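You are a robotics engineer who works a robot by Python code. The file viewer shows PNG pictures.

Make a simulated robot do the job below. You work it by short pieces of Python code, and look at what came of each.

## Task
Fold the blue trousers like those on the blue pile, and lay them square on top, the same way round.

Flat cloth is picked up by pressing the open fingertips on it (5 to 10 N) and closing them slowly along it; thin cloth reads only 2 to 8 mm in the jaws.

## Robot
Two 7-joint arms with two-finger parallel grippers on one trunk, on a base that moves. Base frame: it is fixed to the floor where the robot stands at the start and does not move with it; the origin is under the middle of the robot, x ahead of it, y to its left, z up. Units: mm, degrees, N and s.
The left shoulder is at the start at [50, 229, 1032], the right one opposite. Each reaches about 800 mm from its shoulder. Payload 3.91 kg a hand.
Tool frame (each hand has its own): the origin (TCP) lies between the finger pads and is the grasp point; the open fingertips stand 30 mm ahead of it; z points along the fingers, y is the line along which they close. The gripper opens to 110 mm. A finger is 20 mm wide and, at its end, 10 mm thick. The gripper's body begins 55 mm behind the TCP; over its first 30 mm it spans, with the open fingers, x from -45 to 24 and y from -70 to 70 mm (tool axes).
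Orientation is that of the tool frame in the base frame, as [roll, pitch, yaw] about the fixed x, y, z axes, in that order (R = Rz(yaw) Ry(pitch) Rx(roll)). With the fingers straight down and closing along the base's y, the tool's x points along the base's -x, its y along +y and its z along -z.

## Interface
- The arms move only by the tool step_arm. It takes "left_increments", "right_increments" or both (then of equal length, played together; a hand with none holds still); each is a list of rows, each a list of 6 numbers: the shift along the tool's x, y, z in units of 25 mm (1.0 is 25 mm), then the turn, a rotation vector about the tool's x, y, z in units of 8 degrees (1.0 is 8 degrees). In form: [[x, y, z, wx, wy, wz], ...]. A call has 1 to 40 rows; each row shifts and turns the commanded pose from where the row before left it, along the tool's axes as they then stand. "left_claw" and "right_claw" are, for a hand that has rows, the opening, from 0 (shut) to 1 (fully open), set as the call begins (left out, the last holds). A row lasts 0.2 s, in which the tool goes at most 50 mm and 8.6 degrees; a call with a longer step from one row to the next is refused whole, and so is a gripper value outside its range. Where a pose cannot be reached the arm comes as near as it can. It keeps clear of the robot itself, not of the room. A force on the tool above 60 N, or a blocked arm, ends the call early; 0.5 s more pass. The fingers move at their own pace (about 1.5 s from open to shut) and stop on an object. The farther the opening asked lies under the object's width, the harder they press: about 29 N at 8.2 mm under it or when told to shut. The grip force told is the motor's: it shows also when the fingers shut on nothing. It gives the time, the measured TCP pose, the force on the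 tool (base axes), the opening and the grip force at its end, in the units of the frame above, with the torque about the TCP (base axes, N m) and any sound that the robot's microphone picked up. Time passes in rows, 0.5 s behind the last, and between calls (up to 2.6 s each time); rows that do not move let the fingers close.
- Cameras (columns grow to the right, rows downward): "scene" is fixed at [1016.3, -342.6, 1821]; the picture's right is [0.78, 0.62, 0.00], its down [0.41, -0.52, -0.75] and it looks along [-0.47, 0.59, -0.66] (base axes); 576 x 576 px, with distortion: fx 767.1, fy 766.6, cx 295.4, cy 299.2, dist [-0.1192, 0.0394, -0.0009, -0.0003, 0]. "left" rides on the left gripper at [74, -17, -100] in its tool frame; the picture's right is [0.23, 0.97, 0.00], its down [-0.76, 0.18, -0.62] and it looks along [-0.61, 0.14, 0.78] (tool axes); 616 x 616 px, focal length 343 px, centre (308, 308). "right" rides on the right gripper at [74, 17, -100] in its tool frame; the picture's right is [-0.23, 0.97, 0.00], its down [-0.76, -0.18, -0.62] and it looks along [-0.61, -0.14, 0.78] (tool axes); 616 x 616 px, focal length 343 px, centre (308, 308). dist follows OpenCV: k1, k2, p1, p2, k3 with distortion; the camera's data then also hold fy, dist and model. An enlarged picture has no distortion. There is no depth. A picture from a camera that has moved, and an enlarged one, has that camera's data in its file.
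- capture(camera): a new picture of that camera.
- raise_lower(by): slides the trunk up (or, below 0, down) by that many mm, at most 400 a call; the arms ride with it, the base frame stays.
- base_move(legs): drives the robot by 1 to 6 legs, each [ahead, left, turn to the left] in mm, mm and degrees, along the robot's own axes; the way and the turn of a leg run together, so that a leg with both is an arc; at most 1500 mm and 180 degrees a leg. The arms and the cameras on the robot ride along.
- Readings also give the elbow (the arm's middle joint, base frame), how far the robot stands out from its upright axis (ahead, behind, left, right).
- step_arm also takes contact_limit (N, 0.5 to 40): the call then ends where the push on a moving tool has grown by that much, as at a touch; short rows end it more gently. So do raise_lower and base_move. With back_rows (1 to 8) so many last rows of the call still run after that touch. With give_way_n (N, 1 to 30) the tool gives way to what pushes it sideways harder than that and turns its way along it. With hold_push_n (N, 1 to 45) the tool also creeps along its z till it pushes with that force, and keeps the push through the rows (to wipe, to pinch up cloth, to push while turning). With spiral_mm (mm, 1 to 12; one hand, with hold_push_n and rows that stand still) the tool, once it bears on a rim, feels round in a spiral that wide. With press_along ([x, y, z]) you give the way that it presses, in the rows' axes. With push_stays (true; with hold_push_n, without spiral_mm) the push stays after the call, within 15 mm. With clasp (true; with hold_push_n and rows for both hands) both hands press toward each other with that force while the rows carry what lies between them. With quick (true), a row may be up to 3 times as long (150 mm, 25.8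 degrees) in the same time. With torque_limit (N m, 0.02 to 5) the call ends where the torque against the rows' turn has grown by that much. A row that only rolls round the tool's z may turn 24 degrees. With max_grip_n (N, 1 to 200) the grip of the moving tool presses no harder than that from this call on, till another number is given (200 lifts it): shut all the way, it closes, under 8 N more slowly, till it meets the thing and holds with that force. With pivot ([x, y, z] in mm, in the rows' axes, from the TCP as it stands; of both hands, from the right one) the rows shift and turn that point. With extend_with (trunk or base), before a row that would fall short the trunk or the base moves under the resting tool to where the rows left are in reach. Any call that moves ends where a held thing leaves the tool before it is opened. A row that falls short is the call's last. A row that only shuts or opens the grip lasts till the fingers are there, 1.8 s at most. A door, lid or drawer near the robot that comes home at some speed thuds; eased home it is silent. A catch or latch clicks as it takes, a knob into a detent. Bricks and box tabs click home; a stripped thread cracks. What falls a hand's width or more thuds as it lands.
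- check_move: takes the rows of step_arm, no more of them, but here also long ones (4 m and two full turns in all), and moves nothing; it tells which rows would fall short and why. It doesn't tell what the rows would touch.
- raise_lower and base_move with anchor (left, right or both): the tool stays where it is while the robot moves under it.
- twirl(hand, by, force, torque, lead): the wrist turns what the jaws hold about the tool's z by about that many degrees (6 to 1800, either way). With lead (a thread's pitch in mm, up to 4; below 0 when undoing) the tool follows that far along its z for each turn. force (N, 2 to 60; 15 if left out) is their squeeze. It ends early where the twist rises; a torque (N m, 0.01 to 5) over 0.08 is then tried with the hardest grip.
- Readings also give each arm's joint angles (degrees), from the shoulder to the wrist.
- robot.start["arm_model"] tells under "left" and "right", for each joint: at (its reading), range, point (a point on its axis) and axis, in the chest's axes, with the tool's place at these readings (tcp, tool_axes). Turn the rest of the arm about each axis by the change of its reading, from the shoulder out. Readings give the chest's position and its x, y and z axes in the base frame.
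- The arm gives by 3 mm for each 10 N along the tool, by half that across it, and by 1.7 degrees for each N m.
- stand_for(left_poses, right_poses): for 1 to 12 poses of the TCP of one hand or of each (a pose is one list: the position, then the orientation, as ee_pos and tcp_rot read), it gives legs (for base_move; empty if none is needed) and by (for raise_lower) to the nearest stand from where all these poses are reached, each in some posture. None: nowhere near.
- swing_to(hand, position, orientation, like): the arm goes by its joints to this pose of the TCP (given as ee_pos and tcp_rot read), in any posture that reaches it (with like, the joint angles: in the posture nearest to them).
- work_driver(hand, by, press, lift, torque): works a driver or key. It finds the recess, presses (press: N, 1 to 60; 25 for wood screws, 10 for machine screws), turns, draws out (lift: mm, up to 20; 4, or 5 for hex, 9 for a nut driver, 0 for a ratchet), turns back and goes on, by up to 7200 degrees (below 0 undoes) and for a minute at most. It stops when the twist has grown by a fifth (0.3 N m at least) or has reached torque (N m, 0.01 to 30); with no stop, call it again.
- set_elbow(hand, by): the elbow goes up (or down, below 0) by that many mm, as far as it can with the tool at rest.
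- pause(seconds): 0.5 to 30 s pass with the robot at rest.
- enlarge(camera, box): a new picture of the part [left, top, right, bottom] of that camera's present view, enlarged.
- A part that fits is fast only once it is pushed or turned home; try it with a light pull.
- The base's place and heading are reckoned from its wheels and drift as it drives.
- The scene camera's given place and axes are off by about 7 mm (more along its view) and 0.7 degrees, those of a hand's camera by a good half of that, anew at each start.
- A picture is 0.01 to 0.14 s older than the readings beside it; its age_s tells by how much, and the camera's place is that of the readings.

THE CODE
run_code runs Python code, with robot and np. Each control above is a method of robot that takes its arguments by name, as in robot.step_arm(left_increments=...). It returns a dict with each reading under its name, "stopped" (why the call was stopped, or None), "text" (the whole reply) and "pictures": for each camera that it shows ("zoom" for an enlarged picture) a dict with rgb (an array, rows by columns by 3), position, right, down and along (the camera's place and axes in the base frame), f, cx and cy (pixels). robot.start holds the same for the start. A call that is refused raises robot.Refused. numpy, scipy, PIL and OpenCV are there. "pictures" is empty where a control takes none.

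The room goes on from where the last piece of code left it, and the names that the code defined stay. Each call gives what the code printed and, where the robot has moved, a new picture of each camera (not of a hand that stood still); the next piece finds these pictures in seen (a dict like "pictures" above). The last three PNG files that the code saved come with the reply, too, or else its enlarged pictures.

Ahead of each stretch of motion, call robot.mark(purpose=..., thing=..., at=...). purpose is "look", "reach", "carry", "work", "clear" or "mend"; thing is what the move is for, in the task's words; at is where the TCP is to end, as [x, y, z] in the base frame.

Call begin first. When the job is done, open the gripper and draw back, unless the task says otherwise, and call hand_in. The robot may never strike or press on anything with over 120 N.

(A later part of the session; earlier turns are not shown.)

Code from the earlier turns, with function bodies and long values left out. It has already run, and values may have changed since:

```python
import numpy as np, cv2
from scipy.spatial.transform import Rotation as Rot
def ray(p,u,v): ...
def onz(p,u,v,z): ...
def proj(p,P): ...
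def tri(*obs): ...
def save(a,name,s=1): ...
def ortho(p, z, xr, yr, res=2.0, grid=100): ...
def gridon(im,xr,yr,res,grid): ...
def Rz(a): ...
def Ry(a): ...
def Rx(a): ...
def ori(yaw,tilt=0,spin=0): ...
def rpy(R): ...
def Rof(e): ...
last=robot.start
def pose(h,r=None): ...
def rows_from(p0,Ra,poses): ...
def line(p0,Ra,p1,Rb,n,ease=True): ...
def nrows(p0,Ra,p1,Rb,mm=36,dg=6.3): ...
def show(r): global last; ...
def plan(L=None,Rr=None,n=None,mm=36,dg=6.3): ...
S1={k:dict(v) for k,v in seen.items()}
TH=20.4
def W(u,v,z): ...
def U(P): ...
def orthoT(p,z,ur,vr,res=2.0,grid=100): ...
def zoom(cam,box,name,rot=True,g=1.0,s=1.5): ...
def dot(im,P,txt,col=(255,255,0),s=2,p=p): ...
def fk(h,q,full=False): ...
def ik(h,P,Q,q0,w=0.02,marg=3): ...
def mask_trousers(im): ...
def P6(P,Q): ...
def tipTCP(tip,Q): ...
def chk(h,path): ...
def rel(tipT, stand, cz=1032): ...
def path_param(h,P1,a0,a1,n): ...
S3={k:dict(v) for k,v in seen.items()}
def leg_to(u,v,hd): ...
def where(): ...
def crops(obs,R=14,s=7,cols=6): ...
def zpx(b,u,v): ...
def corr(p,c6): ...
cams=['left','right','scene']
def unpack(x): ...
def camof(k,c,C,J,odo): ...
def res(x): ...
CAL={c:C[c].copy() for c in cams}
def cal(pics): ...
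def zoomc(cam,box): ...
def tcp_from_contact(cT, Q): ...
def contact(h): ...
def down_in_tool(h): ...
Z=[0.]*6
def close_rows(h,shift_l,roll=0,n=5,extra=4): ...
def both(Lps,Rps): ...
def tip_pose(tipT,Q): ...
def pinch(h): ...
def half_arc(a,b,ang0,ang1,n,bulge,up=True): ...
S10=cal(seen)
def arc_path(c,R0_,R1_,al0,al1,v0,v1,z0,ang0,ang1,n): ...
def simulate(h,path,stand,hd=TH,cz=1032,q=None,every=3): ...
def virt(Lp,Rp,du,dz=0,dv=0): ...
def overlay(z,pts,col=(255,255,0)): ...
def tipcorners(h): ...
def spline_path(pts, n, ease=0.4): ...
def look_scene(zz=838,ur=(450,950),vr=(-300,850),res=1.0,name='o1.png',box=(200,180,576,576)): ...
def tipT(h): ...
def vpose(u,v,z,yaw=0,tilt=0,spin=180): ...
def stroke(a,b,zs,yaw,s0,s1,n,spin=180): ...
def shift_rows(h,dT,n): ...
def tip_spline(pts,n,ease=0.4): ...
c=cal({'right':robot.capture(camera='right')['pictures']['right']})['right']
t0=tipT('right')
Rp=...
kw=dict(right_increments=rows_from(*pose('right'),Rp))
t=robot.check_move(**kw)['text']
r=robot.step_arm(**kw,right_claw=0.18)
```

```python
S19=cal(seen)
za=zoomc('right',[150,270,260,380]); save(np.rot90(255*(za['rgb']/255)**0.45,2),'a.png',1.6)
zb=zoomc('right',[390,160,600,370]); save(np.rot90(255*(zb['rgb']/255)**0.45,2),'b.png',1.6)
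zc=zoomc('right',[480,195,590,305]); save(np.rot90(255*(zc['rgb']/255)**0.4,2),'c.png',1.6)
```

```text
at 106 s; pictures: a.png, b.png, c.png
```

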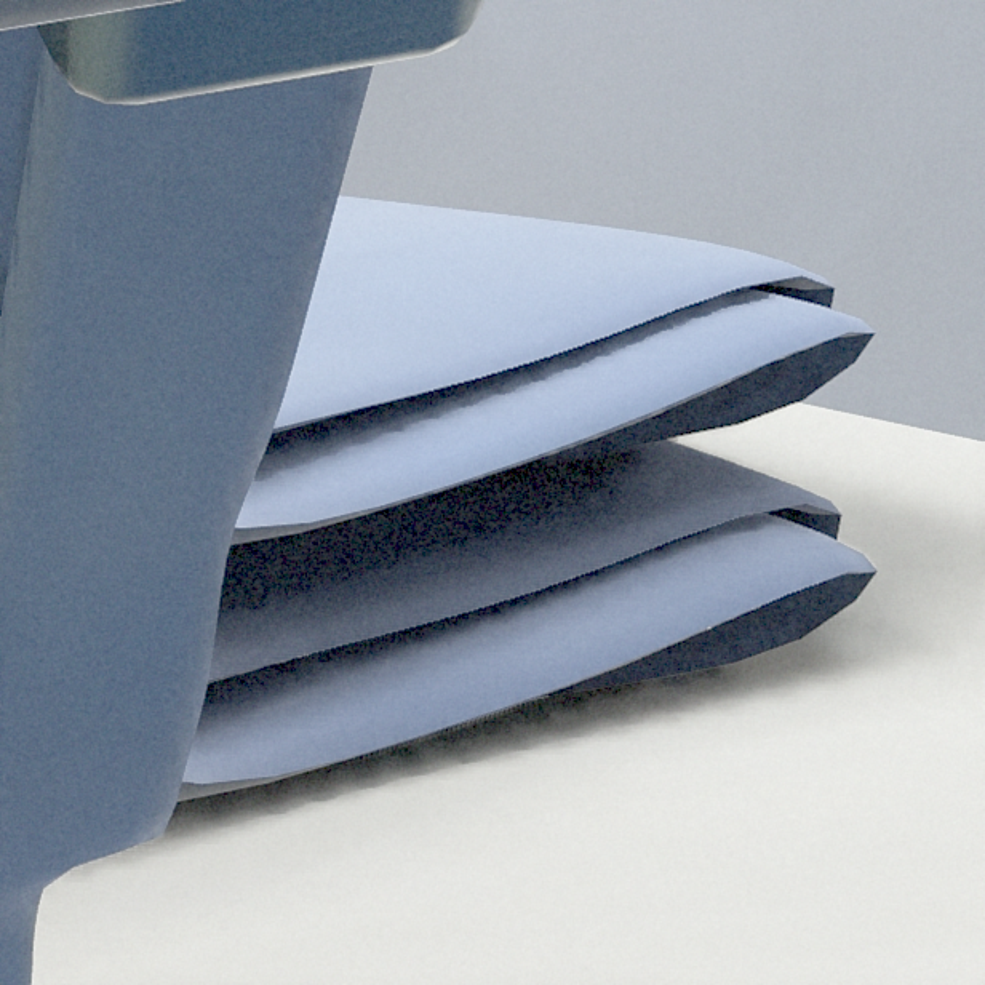

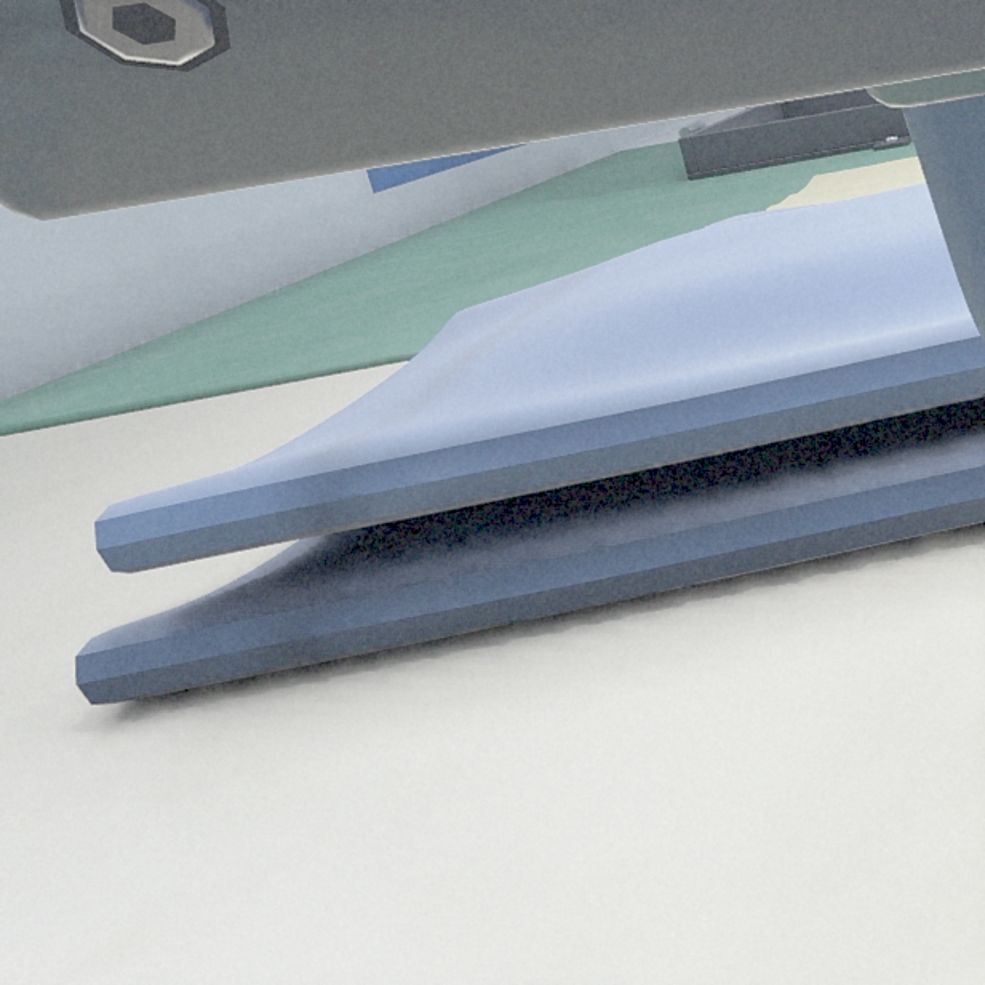

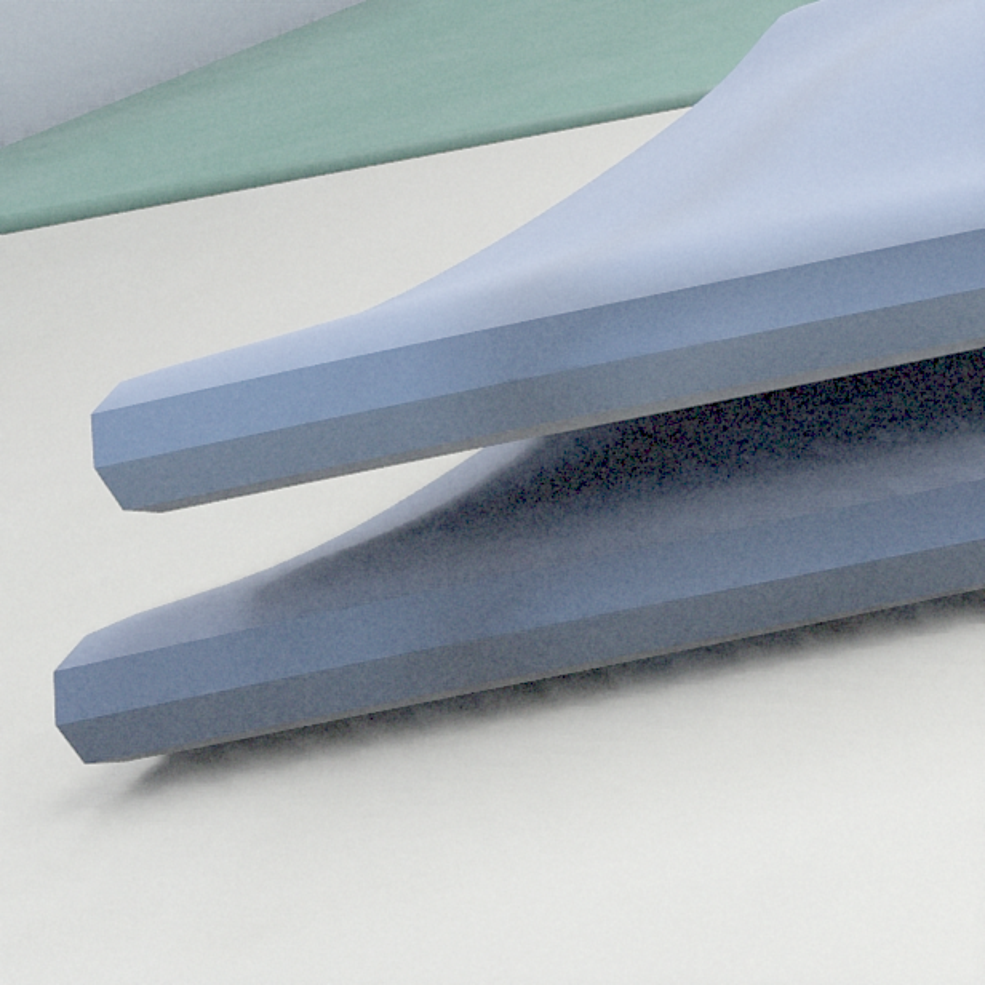

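```python
def unrot(z,x,y,s=1.6): return (z,615-x/s,615-y/s)
print('lower far-left foot',U(onz(*unrot(zc,90,762),824)))
print('upper far-left',[ (lambda r:(U(r[0]),r[1]))(tri(unrot(zc,95,467),(S['right'],u,v))) for S,u,v in((S10,496+527/1.3*120/616,170+20+152/1.3*120/616),)])
c1=corr(S1['right'],CAL['right']); c3=corr(S3['right'],CAL['right'])
X,e=tri(unrot(za,875,334),(corr(S1['right'],CAL['right']),285+(615-740/1.5)*120/616,70+(615-735/1.5)*120/616)); print('upper near-left tip',U(X),e)
X,e=tri(unrot(za,876,572),(c1,285+(615-622/1.5)*120/616,70+(615-838/1.5)*120/616)); print('lower near-left tip',U(X),e)
for zz in (856,):
    a=orthoT(c1,zz,(480,980),(-720,-340),0.7,50); b=orthoT(c3,zz,(480,980),(-720,-340),0.7,50)
    save(255*(np.hstack([a,b])/255)**0.75,'o1.png')
for nm,x,y in(('far-left upper',95,467),):
    o,d=ray(*unrot(zc,x,y)); o=U(o); d=U(d); print(nm,o+d*(-388-o[1])/d[1])
o,d=ray(*unrot(za,875,334)); o=U(o); d=U(d); print('near-left upper',o+d*(-400-o[1])/d[1])
```

```text
lower far-left foot [ 931.1 -397.7  824. ]
upper far-left [(array([ 906.1, -381.1,  855.7]), [5.5, 5.5])]
upper near-left tip [ 544.1 -406.2  859.1] [0.6, 0.6]
lower near-left tip [ 555.1 -391.8  836.4] [0.8, 0.8]
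far-left upper [ 916.7 -388.   853.5]
near-left upper [ 547.4 -400.   860.1]
at 106 s; pictures: o1.png
```

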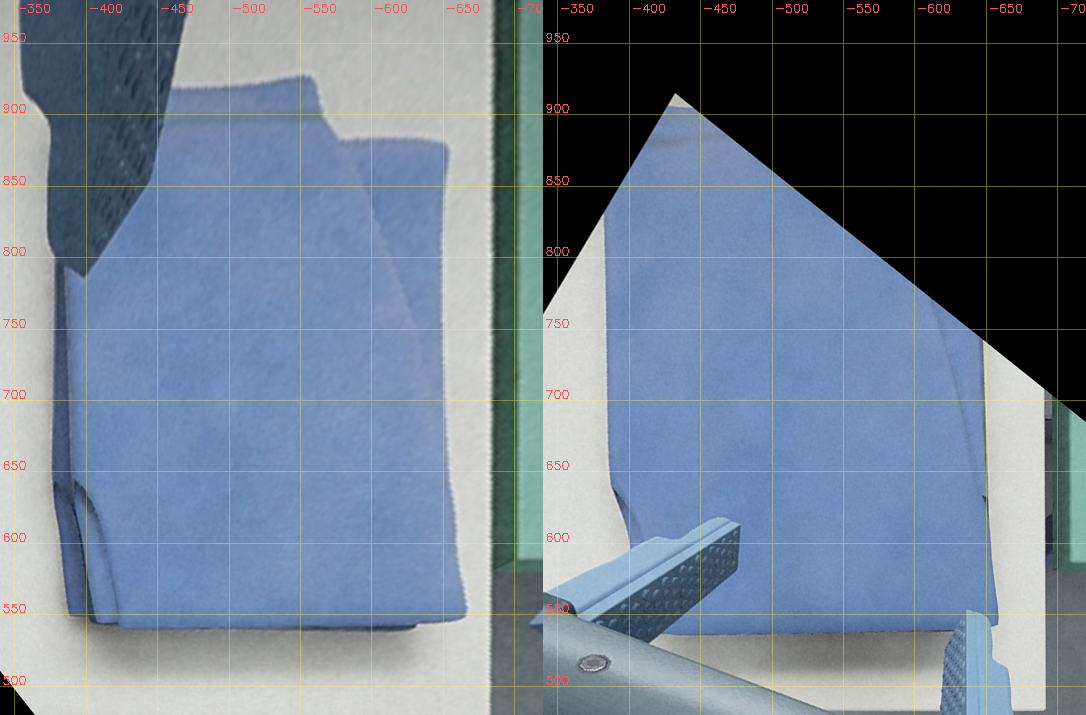

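```python
tr=tipT('right'); tl=tipT('left'); n=18
Rp=tip_spline([(*tr,90,-40,180),(690,-215,895,75,-18,180),(610,-195,900,30,0,180),(572,-188,880,0,10,180)],n,0.3)
Lp=tip_spline([(*tl,0.6,0,180),(700,120,950,0,0,180),(738,-60,925,0,0,180),(740,-186,885,0,0,180)],n,0.3)
kw=both(Lp,Rp); t=robot.check_move(**kw)['text']; print(t)
print(max(np.linalg.norm(x[3:])*8 for x in kw['right_increments']),max(np.linalg.norm(x[:3])*25 for x in kw['left_increments']))
print([int(np.linalg.norm((a[0]-150*a[1][:,2])-(b[0]-150*b[1][:,2]))) for a,b in zip(Lp,Rp)])
if 'every row' in t:
    robot.mark(purpose='reach',thing='hems of the blue trousers',at=[float(x) for x in vpose(572,-188,826,0,10)[0]])
    r=robot.step_arm(**kw,left_claw=0.4,right_claw=0.4); show(r); print(tipT('left'),tipT('right'))
    S20=cal({c:robot.capture(camera=c)['pictures'][c] for c in cams})
    a=orthoT(S20['left'],832,(500,820),(-290,-90),0.4,20); b=orthoT(S20['right'],828,(500,820),(-290,-90),0.4,20)
    save(255*(np.hstack([a,b])/255)**0.75,'o1.png')
```

```text
every row is in reach
6.922835836760203 30.640836131502784
[400, 383, 365, 346, 326, 305, 283, 261, 241, 223, 209, 197, 189, 184, 184, 187, 192, 199]
stopped: None t 110.1
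left [758.1, 83.8, 914.9] [180.0, 0.1, 20.5] F [0.2, 0.2, 0.0] gap 43.8 gf 0.1 
    q [84.7, -11.7, -85.4, 54.5, -97.4, 91.6, 65.4] el [532.0, 282.3, 1099.1]
right [597.4, 21.3, 910.2] [-179.9, -9.9, 20.3] F [-0.4, -0.2, 0.1] gap 44.2 gf 0.1 
    q [97.4, 40.4, -104.0, 137.4, -102.9, 80.9, 98.8] el [685.0, -261.1, 1153.1]
base [258.3, 19.2, 21.0] chest [259.1, 20.4, 1125.4] out [590.0, 300.0, 300.0, 480.0]
  * left joints allow a turn about the tool's z of [230.0, -110.0]
  * right joints allow a turn about the tool's z of [70.0, -270.0]
[ 739.7 -185.7  884.9] [ 572.5 -188.2  880.6]
at 110 s; pictures: scene, right, left, o1.png
```

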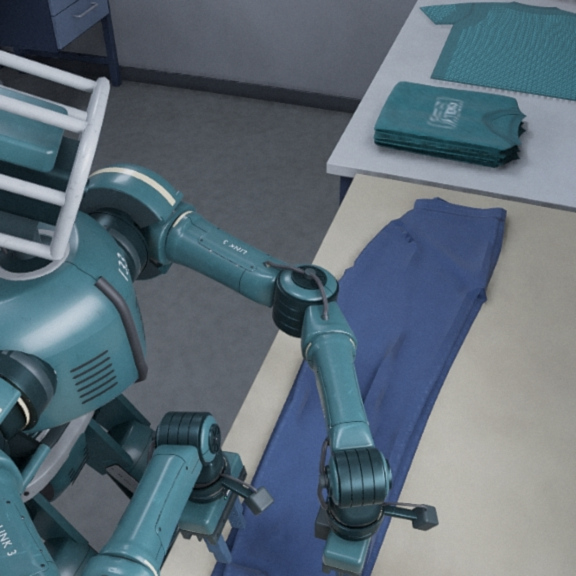

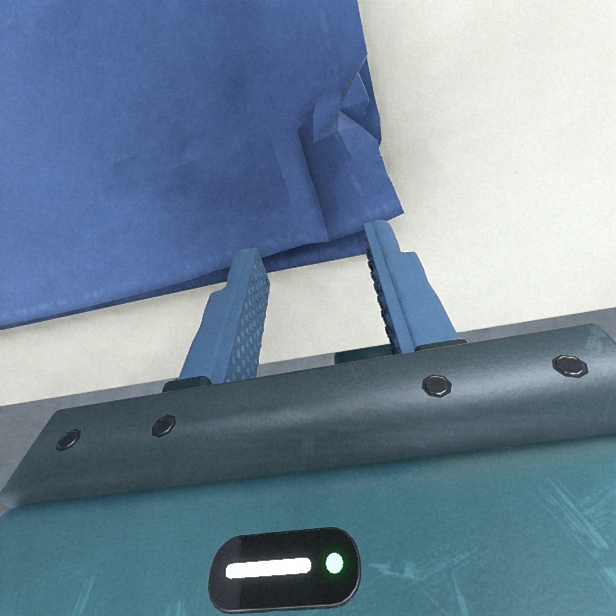

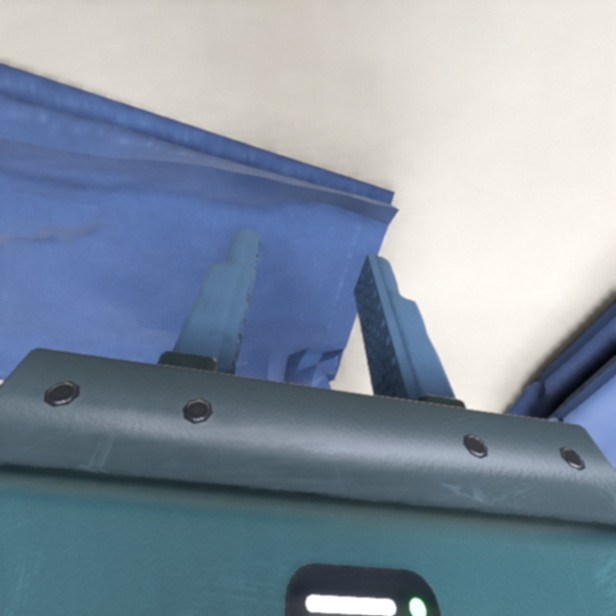

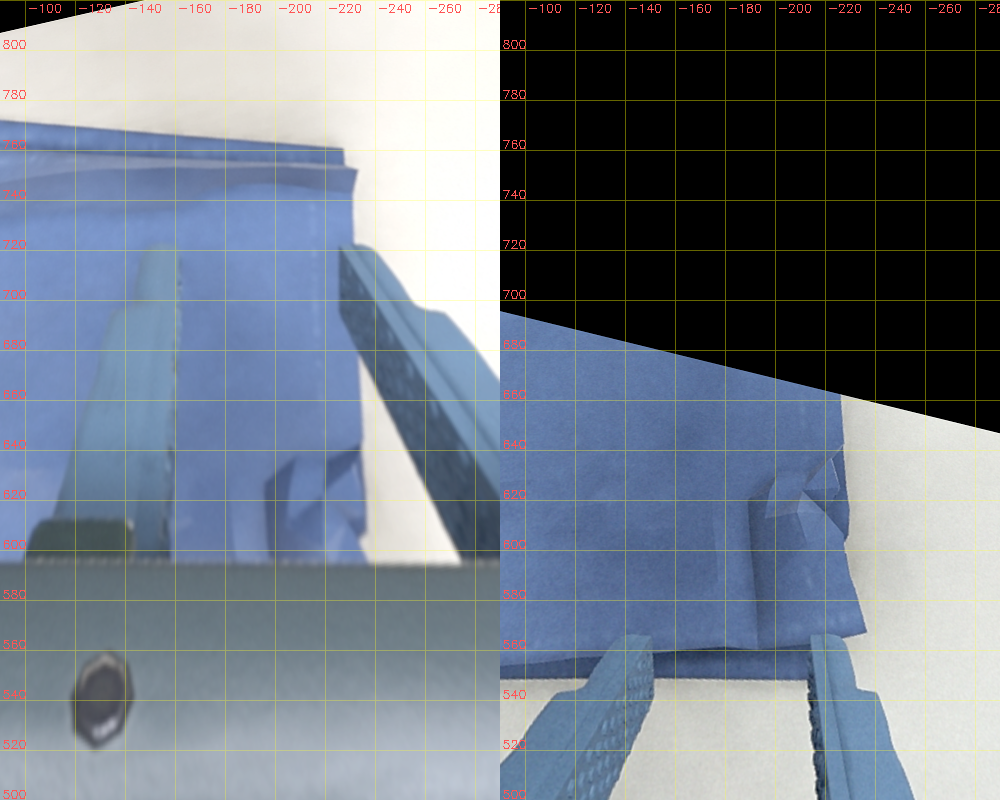

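```python
kw=plan(vpose(733,-193,835,0),vpose(583,-185,832,0,10),n=3)
r=robot.step_arm(**kw); show(r)
r=robot.step_arm(left_increments=[Z]*6,right_increments=[Z]*6,hold_push_n=7); show(r); print(tipT('left'),tipT('right'), r['left_wrist_torque'], r['right_wrist_torque'])
```

```text
stopped: None t 111.1
left [754.7, 74.8, 865.0] [180.0, 0.0, 20.5] F [0.1, -0.1, 0.2] gap 43.8 gf 0.1 
    q [79.9, -13.1, -88.6, 52.8, -100.1, 87.0, 65.6] el [530.1, 272.9, 1074.0]
right [606.1, 28.3, 861.7] [180.0, -9.8, 20.4] F [-0.4, -0.5, 1.0] gap 44.2 gf 0.2 
    q [92.1, 38.3, -109.8, 133.0, -111.7, 76.7, 98.9] el [689.2, -249.9, 1128.0]
base [258.3, 19.2, 21.0] chest [259.1, 20.3, 1125.8] out [580.0, 300.0, 300.0, 470.0]
  * left joints allow a turn about the tool's z of [230.0, -110.0]
  * right joints allow a turn about the tool's z of [80.0, -280.0]
stopped: None t 112.6
left [755.1, 74.8, 860.4] [179.6, -0.1, 20.6] F [-0.3, 1.1, 6.6] gap 43.7 gf 0.1 
    q [79.4, -13.1, -88.8, 52.6, -100.4, 86.3, 65.5] el [528.9, 273.0, 1071.0]
right [606.9, 28.2, 855.8] [-179.8, -9.9, 20.4] F [-1.0, 0.3, 3.1] gap 44.2 gf 0.3 
    q [91.3, 38.4, -110.3, 132.6, -112.9, 76.2, 98.8] el [689.0, -251.1, 1124.1]
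base [258.3, 19.2, 21.0] chest [258.5, 20.5, 1125.7] out [580.0, 300.0, 300.0, 480.0]
  * left joints allow a turn about the tool's z of [230.0, -110.0]
  * right joints allow a turn about the tool's z of [80.0, -280.0]
[ 733.9 -193.3  830.4] [ 583.8 -185.   826.2] [-0.13, 0.0, 0.02] [0.08, 0.02, 0.01]
at 113 s; pictures: scene, right, left
```

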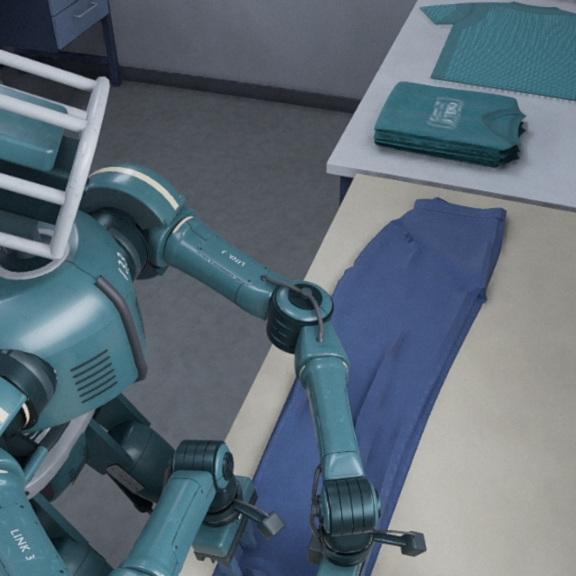

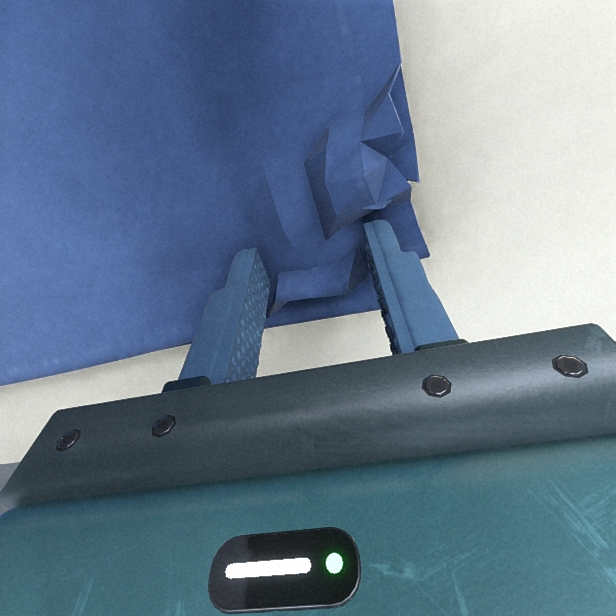

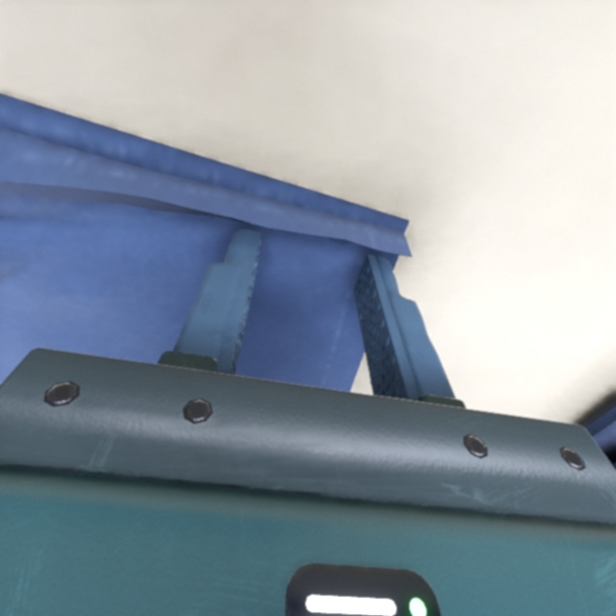

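```python
r=robot.step_arm(left_increments=close_rows('left',0,-0.2,n=1,extra=3),right_increments=close_rows('right',0,0.5,n=1,extra=3),hold_push_n=8); show(r); print(tipT('left'),tipT('right'), r['left_wrist_torque'], r['right_wrist_torque'])
r=robot.step_arm(left_increments=close_rows('left',14,0,n=2,extra=4),right_increments=close_rows('right',14,0,n=2,extra=4),left_claw=0,right_claw=0,hold_push_n=8); show(r); print(tipT('left'),tipT('right'))
```

```text
stopped: None t 113.7
left [755.1, 74.7, 860.3] [179.6, -0.1, 20.6] F [-0.3, 1.5, 7.2] gap 43.7 gf 0.1 
    q [79.3, -13.1, -88.8, 52.5, -100.4, 86.2, 65.4] el [528.9, 273.0, 1071.0]
right [606.6, 28.8, 855.1] [-179.7, -9.9, 20.4] F [-0.7, -0.3, 7.7] gap 44.0 gf 0.0 
    q [91.1, 38.3, -110.3, 132.5, -113.1, 76.1, 98.8] el [688.8, -250.0, 1124.2]
base [258.3, 19.2, 21.0] chest [258.1, 20.4, 1125.7] out [580.0, 300.0, 300.0, 470.0]
  * left joints allow a turn about the tool's z of [230.0, -110.0]
  * right joints allow a turn about the tool's z of [80.0, -280.0]
[ 733.8 -193.4  830.3] [ 583.8 -184.3  825.5] [-0.14, 0.01, 0.02] [0.09, 0.01, 0.01]
stopped: None t 115.5
left [749.6, 87.4, 859.5] [179.7, -0.2, 20.0] F [-1.0, 1.1, 7.8] gap 2.8 gf 8.1 
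    q [79.3, -10.0, -89.0, 56.7, -100.4, 86.4, 66.0] el [527.0, 289.1, 1070.0]
right [602.1, 42.4, 855.1] [-179.4, -10.3, 20.6] F [0.0, 2.3, 6.8] gap 9.8 gf 28.6 
    q [90.3, 35.5, -109.3, 131.4, -113.2, 76.6, 100.3] el [692.9, -235.1, 1121.0]
base [258.3, 19.2, 21.0] chest [258.2, 20.5, 1125.7] out [580.0, 300.0, 300.0, 460.0]
  * left joints allow a turn about the tool's z of [230.0, -110.0]
  * right joints allow a turn about the tool's z of [90.0, -290.0]
[ 733.2 -179.5  829.5] [ 584.5 -169.8  825.6]
at 116 s; pictures: scene, right, left
```

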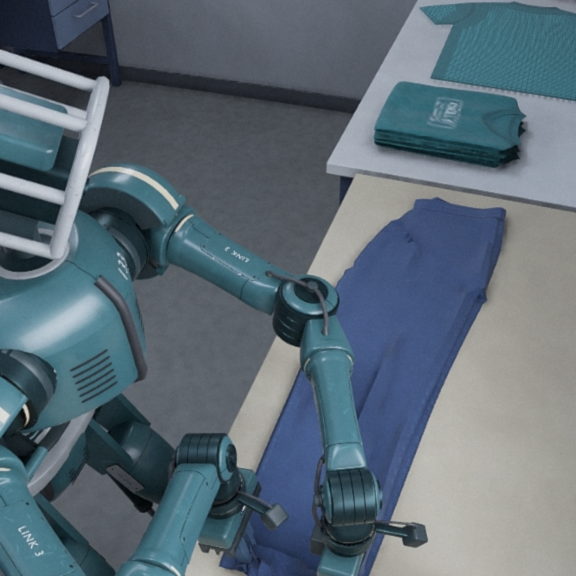

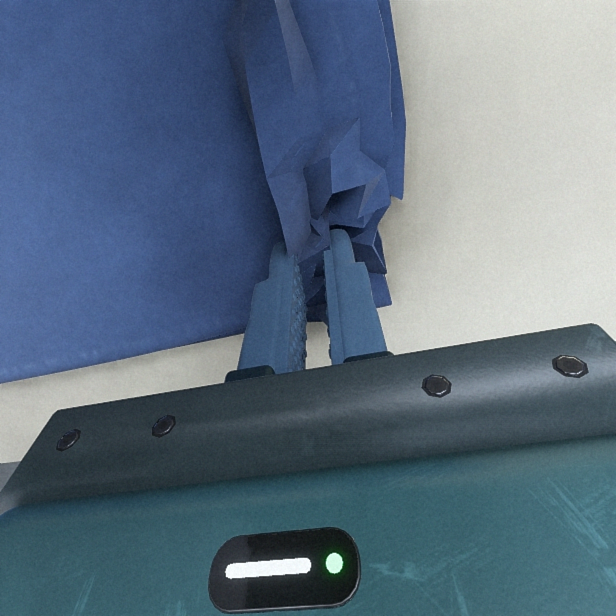

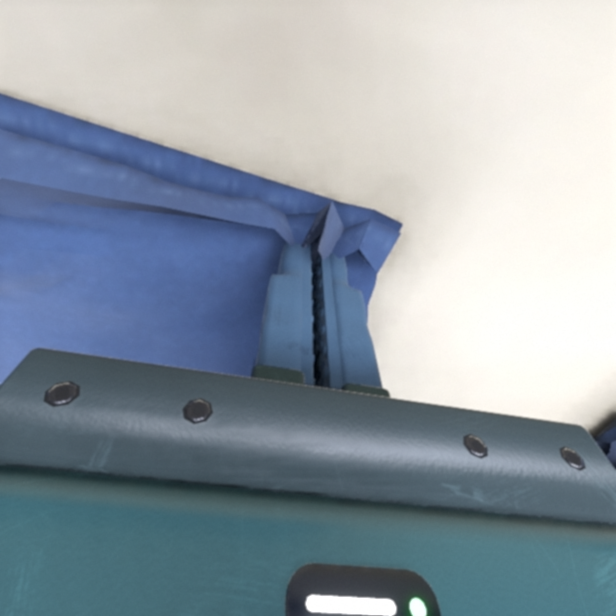

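```python
r=robot.pause(seconds=0.5); show(r)
z=zoomc('left',[240,160,440,360]); save(255*(z['rgb']/255)**0.7,'a.png',1.5)
c=cal({'left':robot.capture(camera='left')['pictures']['left']})['left']
save(255*(orthoT(c,829,(660,800),(-260,-100),0.2,20)/255)**0.75,'o1.png')
```

```text
stopped: None t 116.0
left [749.6, 87.4, 859.5] [179.7, -0.2, 20.0] F [-1.0, 1.2, 7.6] gap 2.8 gf 7.9 
    q [79.3, -10.0, -89.0, 56.7, -100.4, 86.4, 66.0] el [527.0, 289.1, 1070.0]
right [602.3, 42.7, 855.1] [-179.6, -10.3, 20.6] F [-0.8, 1.1, 7.1] gap 9.8 gf 29.2 
    q [90.3, 35.4, -109.3, 131.3, -113.1, 76.7, 100.3] el [692.9, -234.0, 1120.9]
base [258.3, 19.2, 21.0] chest [258.1, 20.5, 1125.7] out [580.0, 300.0, 300.0, 460.0]
at 116 s; pictures: scene, a.png, o1.png
```

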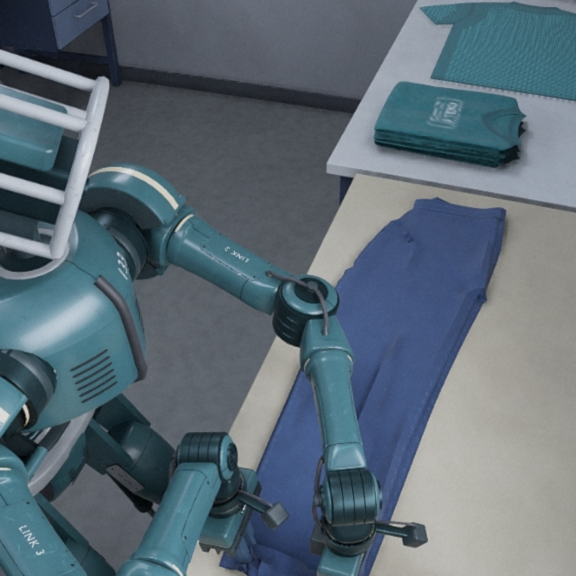

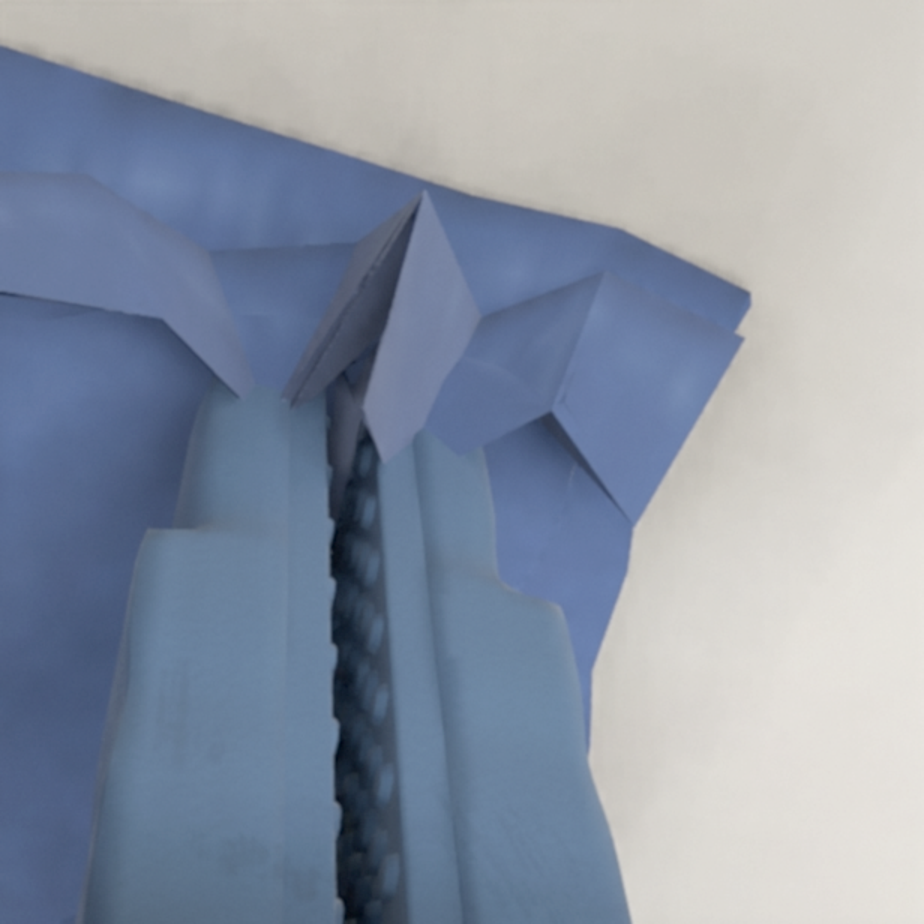

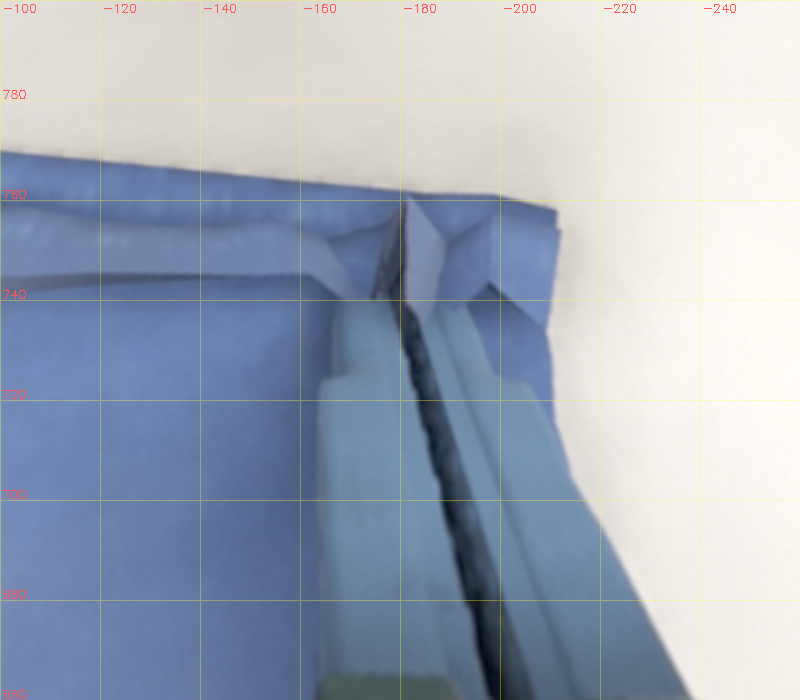

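```python
def rolled(pq,deg):
    P,Q=pq; Rr=Rot.from_rotvec(W(1,0,0)*np.radians(deg)).as_matrix(); tip=P+30*Q[:,2]; Q2=Rr@Q
    return (tip-30*Q2[:,2],Q2)
robot.mark(purpose='mend',thing='far hem corner (lower leg missed)',at=[float(x) for x in vpose(733,-172,830)[0]])
Lp=[vpose(733,-179,836),vpose(733,-177,845),rolled(vpose(734,-173,847),-1.0),rolled(vpose(734,-172,847),-1.0),rolled(vpose(734,-172,840),-1.0)]
r=robot.step_arm(left_increments=rows_from(*pose('left'),Lp),left_claw=0.5); show(r); print(tipT('left'))
c=cal({'left':robot.capture(camera='left')['pictures']['left']})['left']
save(255*(orthoT(c,829,(660,800),(-260,-100),0.2,20)/255)**0.75,'o1.png')
```

```text
stopped: None t 117.9
left [748.4, 95.2, 866.6] [178.9, 0.0, 20.6] F [0.4, 0.0, 0.1] gap 55.0 gf 0.1 
    q [79.8, -7.9, -88.2, 59.2, -99.8, 86.6, 66.8] el [526.1, 300.9, 1073.0]
right [602.4, 42.6, 855.0] [-179.5, -10.2, 20.6] F [-1.7, 1.3, 7.4] gap 9.8 gf 28.9 
    q [90.4, 35.4, -109.3, 131.3, -113.0, 76.7, 100.3] el [692.9, -235.0, 1121.2]
base [258.3, 19.2, 21.0] chest [258.7, 20.4, 1125.7] out [580.0, 300.0, 300.0, 460.0]
  * left joints allow a turn about the tool's z of [240.0, -110.0]
[ 734.6 -172.2  836.6]
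at 118 s; pictures: scene, left, o1.png
```

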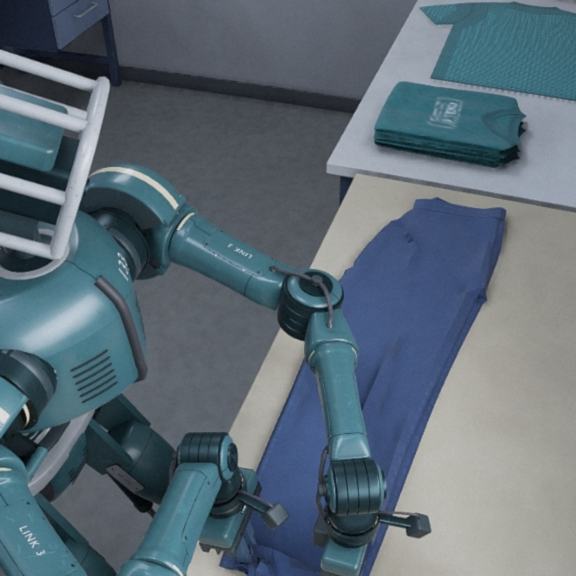

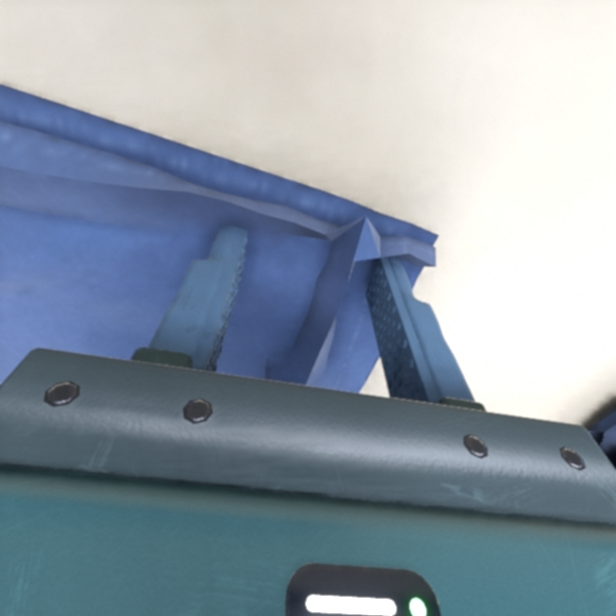

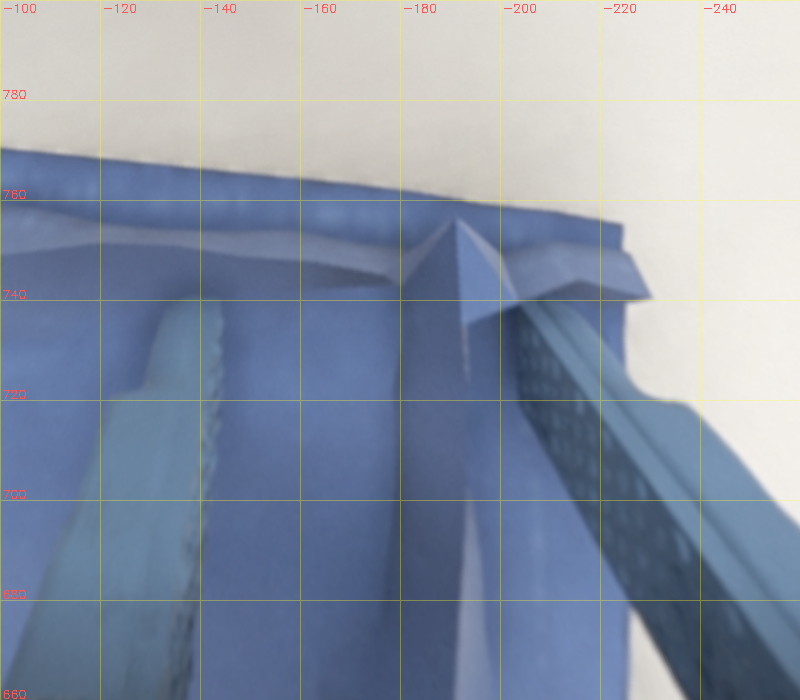

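```python
r=robot.step_arm(left_increments=shift_rows('left',(0,-8,0),1)+[Z]*7,hold_push_n=9); show(r); print(tipT('left'), r['left_wrist_torque'])
```

```text
stopped: None t 119.7
left [751.4, 87.3, 859.9] [178.8, -0.1, 20.6] F [-0.6, 1.4, 8.9] gap 55.0 gf 0.1 
    q [79.2, -9.7, -88.6, 56.6, -100.2, 85.7, 66.2] el [526.9, 291.1, 1070.1]
right [602.2, 42.6, 855.0] [-179.6, -10.2, 20.6] F [-0.6, 1.0, 7.3] gap 9.8 gf 29.4 
    q [90.3, 35.4, -109.3, 131.3, -113.1, 76.7, 100.3] el [693.0, -233.9, 1121.1]
base [258.3, 19.2, 21.0] chest [258.1, 20.5, 1125.7] out [580.0, 300.0, 300.0, 460.0]
  * left joints allow a turn about the tool's z of [230.0, -110.0]
[ 734.8 -180.7  829.9] [-0.01, 0.03, 0.0]
at 120 s; pictures: scene, left
```

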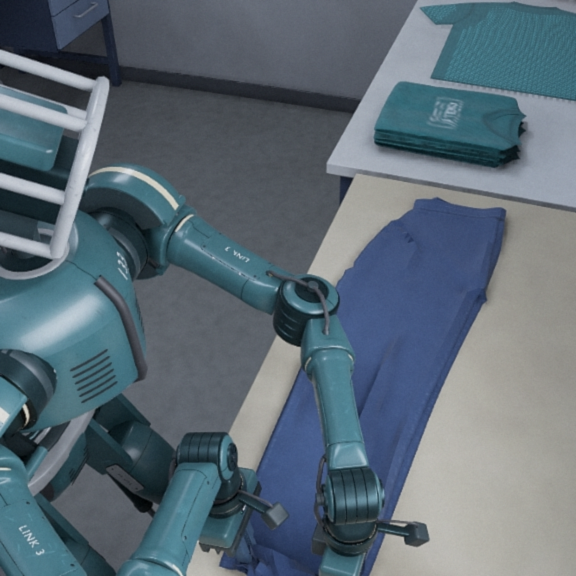

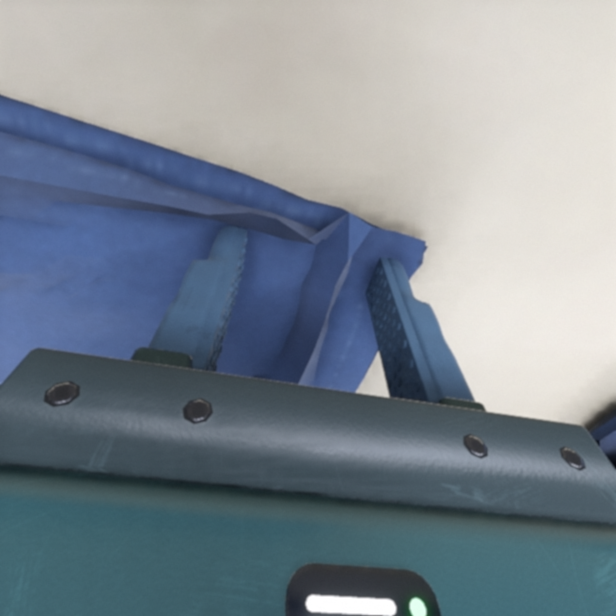

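```python
robot.mark(purpose='reach',thing='hems of the blue trousers (pinch)',at=[float(x) for x in vpose(735,-164,830)[0]])
r=robot.step_arm(left_increments=close_rows('left',17,0,n=3,extra=4),left_claw=0,hold_push_n=9); show(r); print(tipT('left'))
z=zoomc('left',[240,160,440,360]); save(255*(z['rgb']/255)**0.7,'a.png',1.2)
```

```text
stopped: None t 121.5
left [745.5, 102.8, 860.1] [178.9, -0.4, 20.5] F [-0.6, 1.3, 10.0] gap 8.6 gf 23.4 
    q [79.3, -6.2, -88.8, 61.1, -100.4, 85.8, 67.1] el [524.0, 310.2, 1069.0]
right [602.3, 42.6, 855.1] [-179.6, -10.3, 20.6] F [-0.6, 1.1, 6.8] gap 9.8 gf 28.8 
    q [90.3, 35.4, -109.3, 131.3, -113.1, 76.7, 100.3] el [693.0, -233.9, 1121.1]
base [258.3, 19.2, 21.0] chest [258.0, 20.4, 1125.7] out [580.0, 300.0, 300.0, 460.0]
  * left joints allow a turn about the tool's z of [240.0, -110.0]
[ 734.8 -164.1  830.1]
at 122 s; pictures: scene, left, a.png
```

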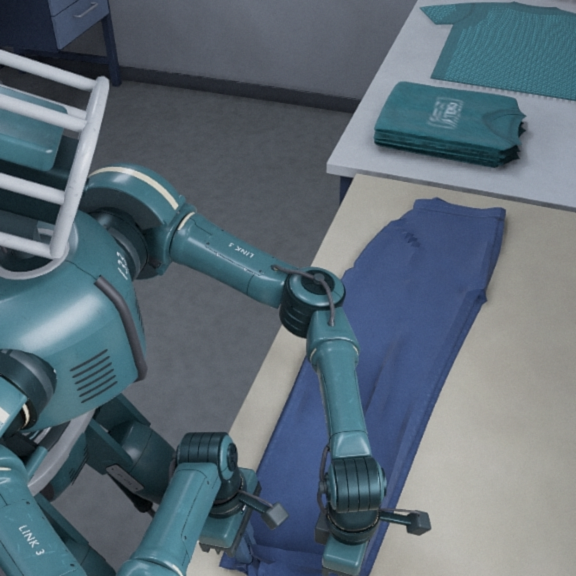

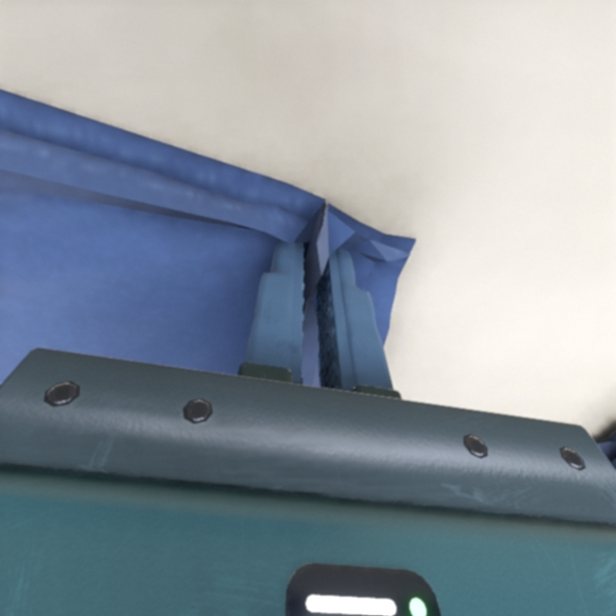

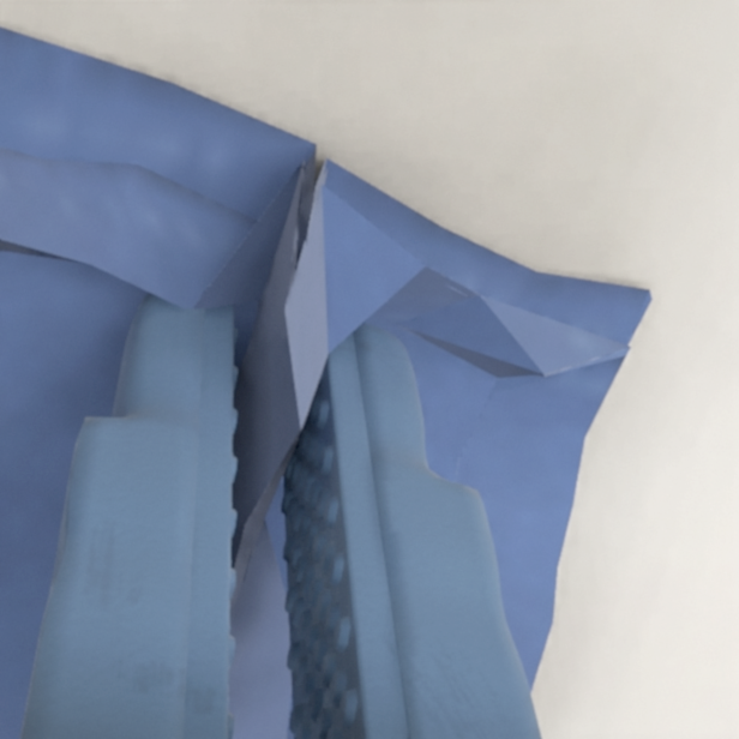

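```python
def Qf(roll,tilt=0,yaw=0): # roll>0: fingers point toward -v (wrist to the left)
    return Rot.from_rotvec(W(1,0,0)*np.radians(-roll)).as_matrix()@ori(TH+yaw,tilt,180)
print(U(Qf(45)[:,2]*10))
def tp(u,v,z,roll,tilt=0,yaw=0):
    Q=Qf(roll,tilt,yaw); return (W(u,v,z)-30*Q[:,2],Q)
def fold_half(a,b,n,bulge,up):
    a=np.array(a,float);b=np.array(b,float);out=[]
    for t in np.arange(1,n+1)/n:
        s=0.5*t+0.5*(3*t*t-2*t**3); x=a+(b-a)*s
        k1,k2=((1-np.cos(s*np.pi/2),np.sin(s*np.pi/2)) if up else (np.sin(s*np.pi/2),1-np.cos(s*np.pi/2)))
        x[1]+=bulge*(a[1]+(b[1]-a[1])*k1-x[1]); x[2]+=bulge*(a[2]+(b[2]-a[2])*k2-x[2])
        out.append(tp(*x))
    return out
tl=tipT('left'); tr=tipT('right')
LA=(*tl,1,0); RA=(*tr,0,10)
LM=(738,58,826+212,25,0); RM=(585,62,822+218,25,10)
LE=(741,270,826+24,45,0); RE=(588,283,822+24,45,10)
Lp1=fold_half(LA,LM,14,0.25,True); Rp1=fold_half(RA,RM,14,0.25,True)
Lp2=fold_half(LM,LE,14,0.25,False); Rp2=fold_half(RM,RE,14,0.25,False)
print(robot.check_move(**both(Lp1,Rp1))['text'])
def virt2(Lp,Rp,stand,dz=0):
    x,y,h=last['robot x, y, heading']; b0=np.array([x,y,0]); b1=W(stand[0],stand[1],dz); Rr=Rz(h-(TH+stand[2]))
    kw={}
    for hh,pp in(('left',Lp),('right',Rp)):
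        if pp is None: continue
        kw[hh+'_increments']=rows_from(*pose(hh),[(Rr@(p-b1)+b0,Rr@q) for p,q in pp])
    return robot.check_move(**kw)['text']
for stand in ((260,250,0),(260,290,0),(270,270,10),(250,230,15),(280,310,0)):
    print(stand,virt2([Lp1[-1]]+Lp2,[Rp1[-1]]+Rp2,stand)[:330],'\n')
```

```text
[ 0.  -7.1 -7.1]
right hand would fall short: row 14 (row 14: joint 2, 6 at its end (1 is at the shoulder); short by 7.0 mm and 1.0 degrees; no clear posture reaches the last pose from here; it does with the base 71.0 mm ahead and 71.0 to the left; with extend_with the robot looks for a place from which the rows are in reach)
(260, 250, 0) every row is in reach 

(260, 290, 0) every row is in reach 

(270, 270, 10) left hand would fall short: row 1, 2 (row 1: joint 2 at its end (1 is at the shoulder); short by 40.0 mm and 4.0 degrees; another posture of the arm reaches the last pose; with extend_with the robot looks for a place from which the rows are in reach) 

(250, 230, 15) left hand would fall short: row 1, 2 (row 1: joint 2 at its end (1 is at the shoulder); short by 57.0 mm and 6.0 degrees; another posture of the arm reaches the last pose; with extend_with the robot looks for a place from which the rows are in reach) 

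(280, 310, 0) every row is in reach
at 122 s; pictures: scene
```

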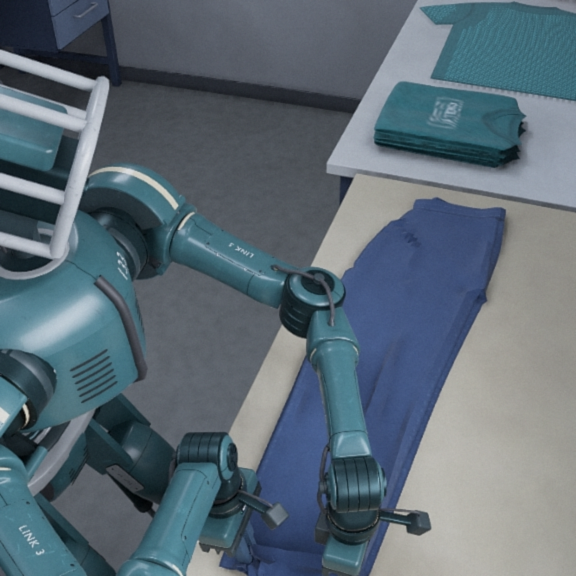

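```python
LM=(738,42,826+198,18,0); RM=(585,46,822+204,18,10)
Lp1=fold_half(LA,LM,14,0.25,True); Rp1=fold_half(RA,RM,14,0.25,True)
Lp2=fold_half(LM,LE,14,0.3,False); Rp2=fold_half(RM,RE,14,0.3,False)
t=robot.check_move(**both(Lp1,Rp1))['text']; print(t)
for stand in ((265,250,0),(265,275,0)):
    print(stand,virt2([Lp1[-1]]+Lp2,[Rp1[-1]]+Rp2,stand)[:330],'\n')
if 'every row' in t:
    robot.mark(purpose='work',thing='fold the hems of the blue trousers up to the thigh',at=[float(x) for x in Rp2[-1][0]])
    r=robot.step_arm(**both(Lp1,Rp1)); show(r); print(tipT('left'),tipT('right'))
```

```text
every row is in reach
(265, 250, 0) every row is in reach 

(265, 275, 0) every row is in reach 

stopped: None t 124.9
left [675.0, 305.0, 1048.9] [162.4, 0.4, 20.3] F [-0.3, -0.4, -0.8] gap 8.4 gf 21.7 
    q [88.5, 35.4, -68.8, 90.7, -80.5, 96.0, 56.8] el [410.9, 499.9, 1126.0]
right [525.5, 253.7, 1050.8] [161.6, -8.9, 23.5] F [0.3, -0.1, -0.4] gap 9.1 gf 26.8 
    q [116.3, -17.2, -93.5, 80.3, -71.0, 102.5, 93.7] el [591.8, 20.9, 1253.0]
base [258.3, 19.2, 21.0] chest [259.1, 20.4, 1125.8] out [590.0, 300.0, 460.0, 300.0]
  * left joints allow a turn about the tool's z of [230.0, -110.0]
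  * right joints allow a turn about the tool's z of [80.0, -260.0]
[ 738.8   41.5 1020.3] [ 585.9   45.4 1022.7]
at 125 s; pictures: scene, right, left
```

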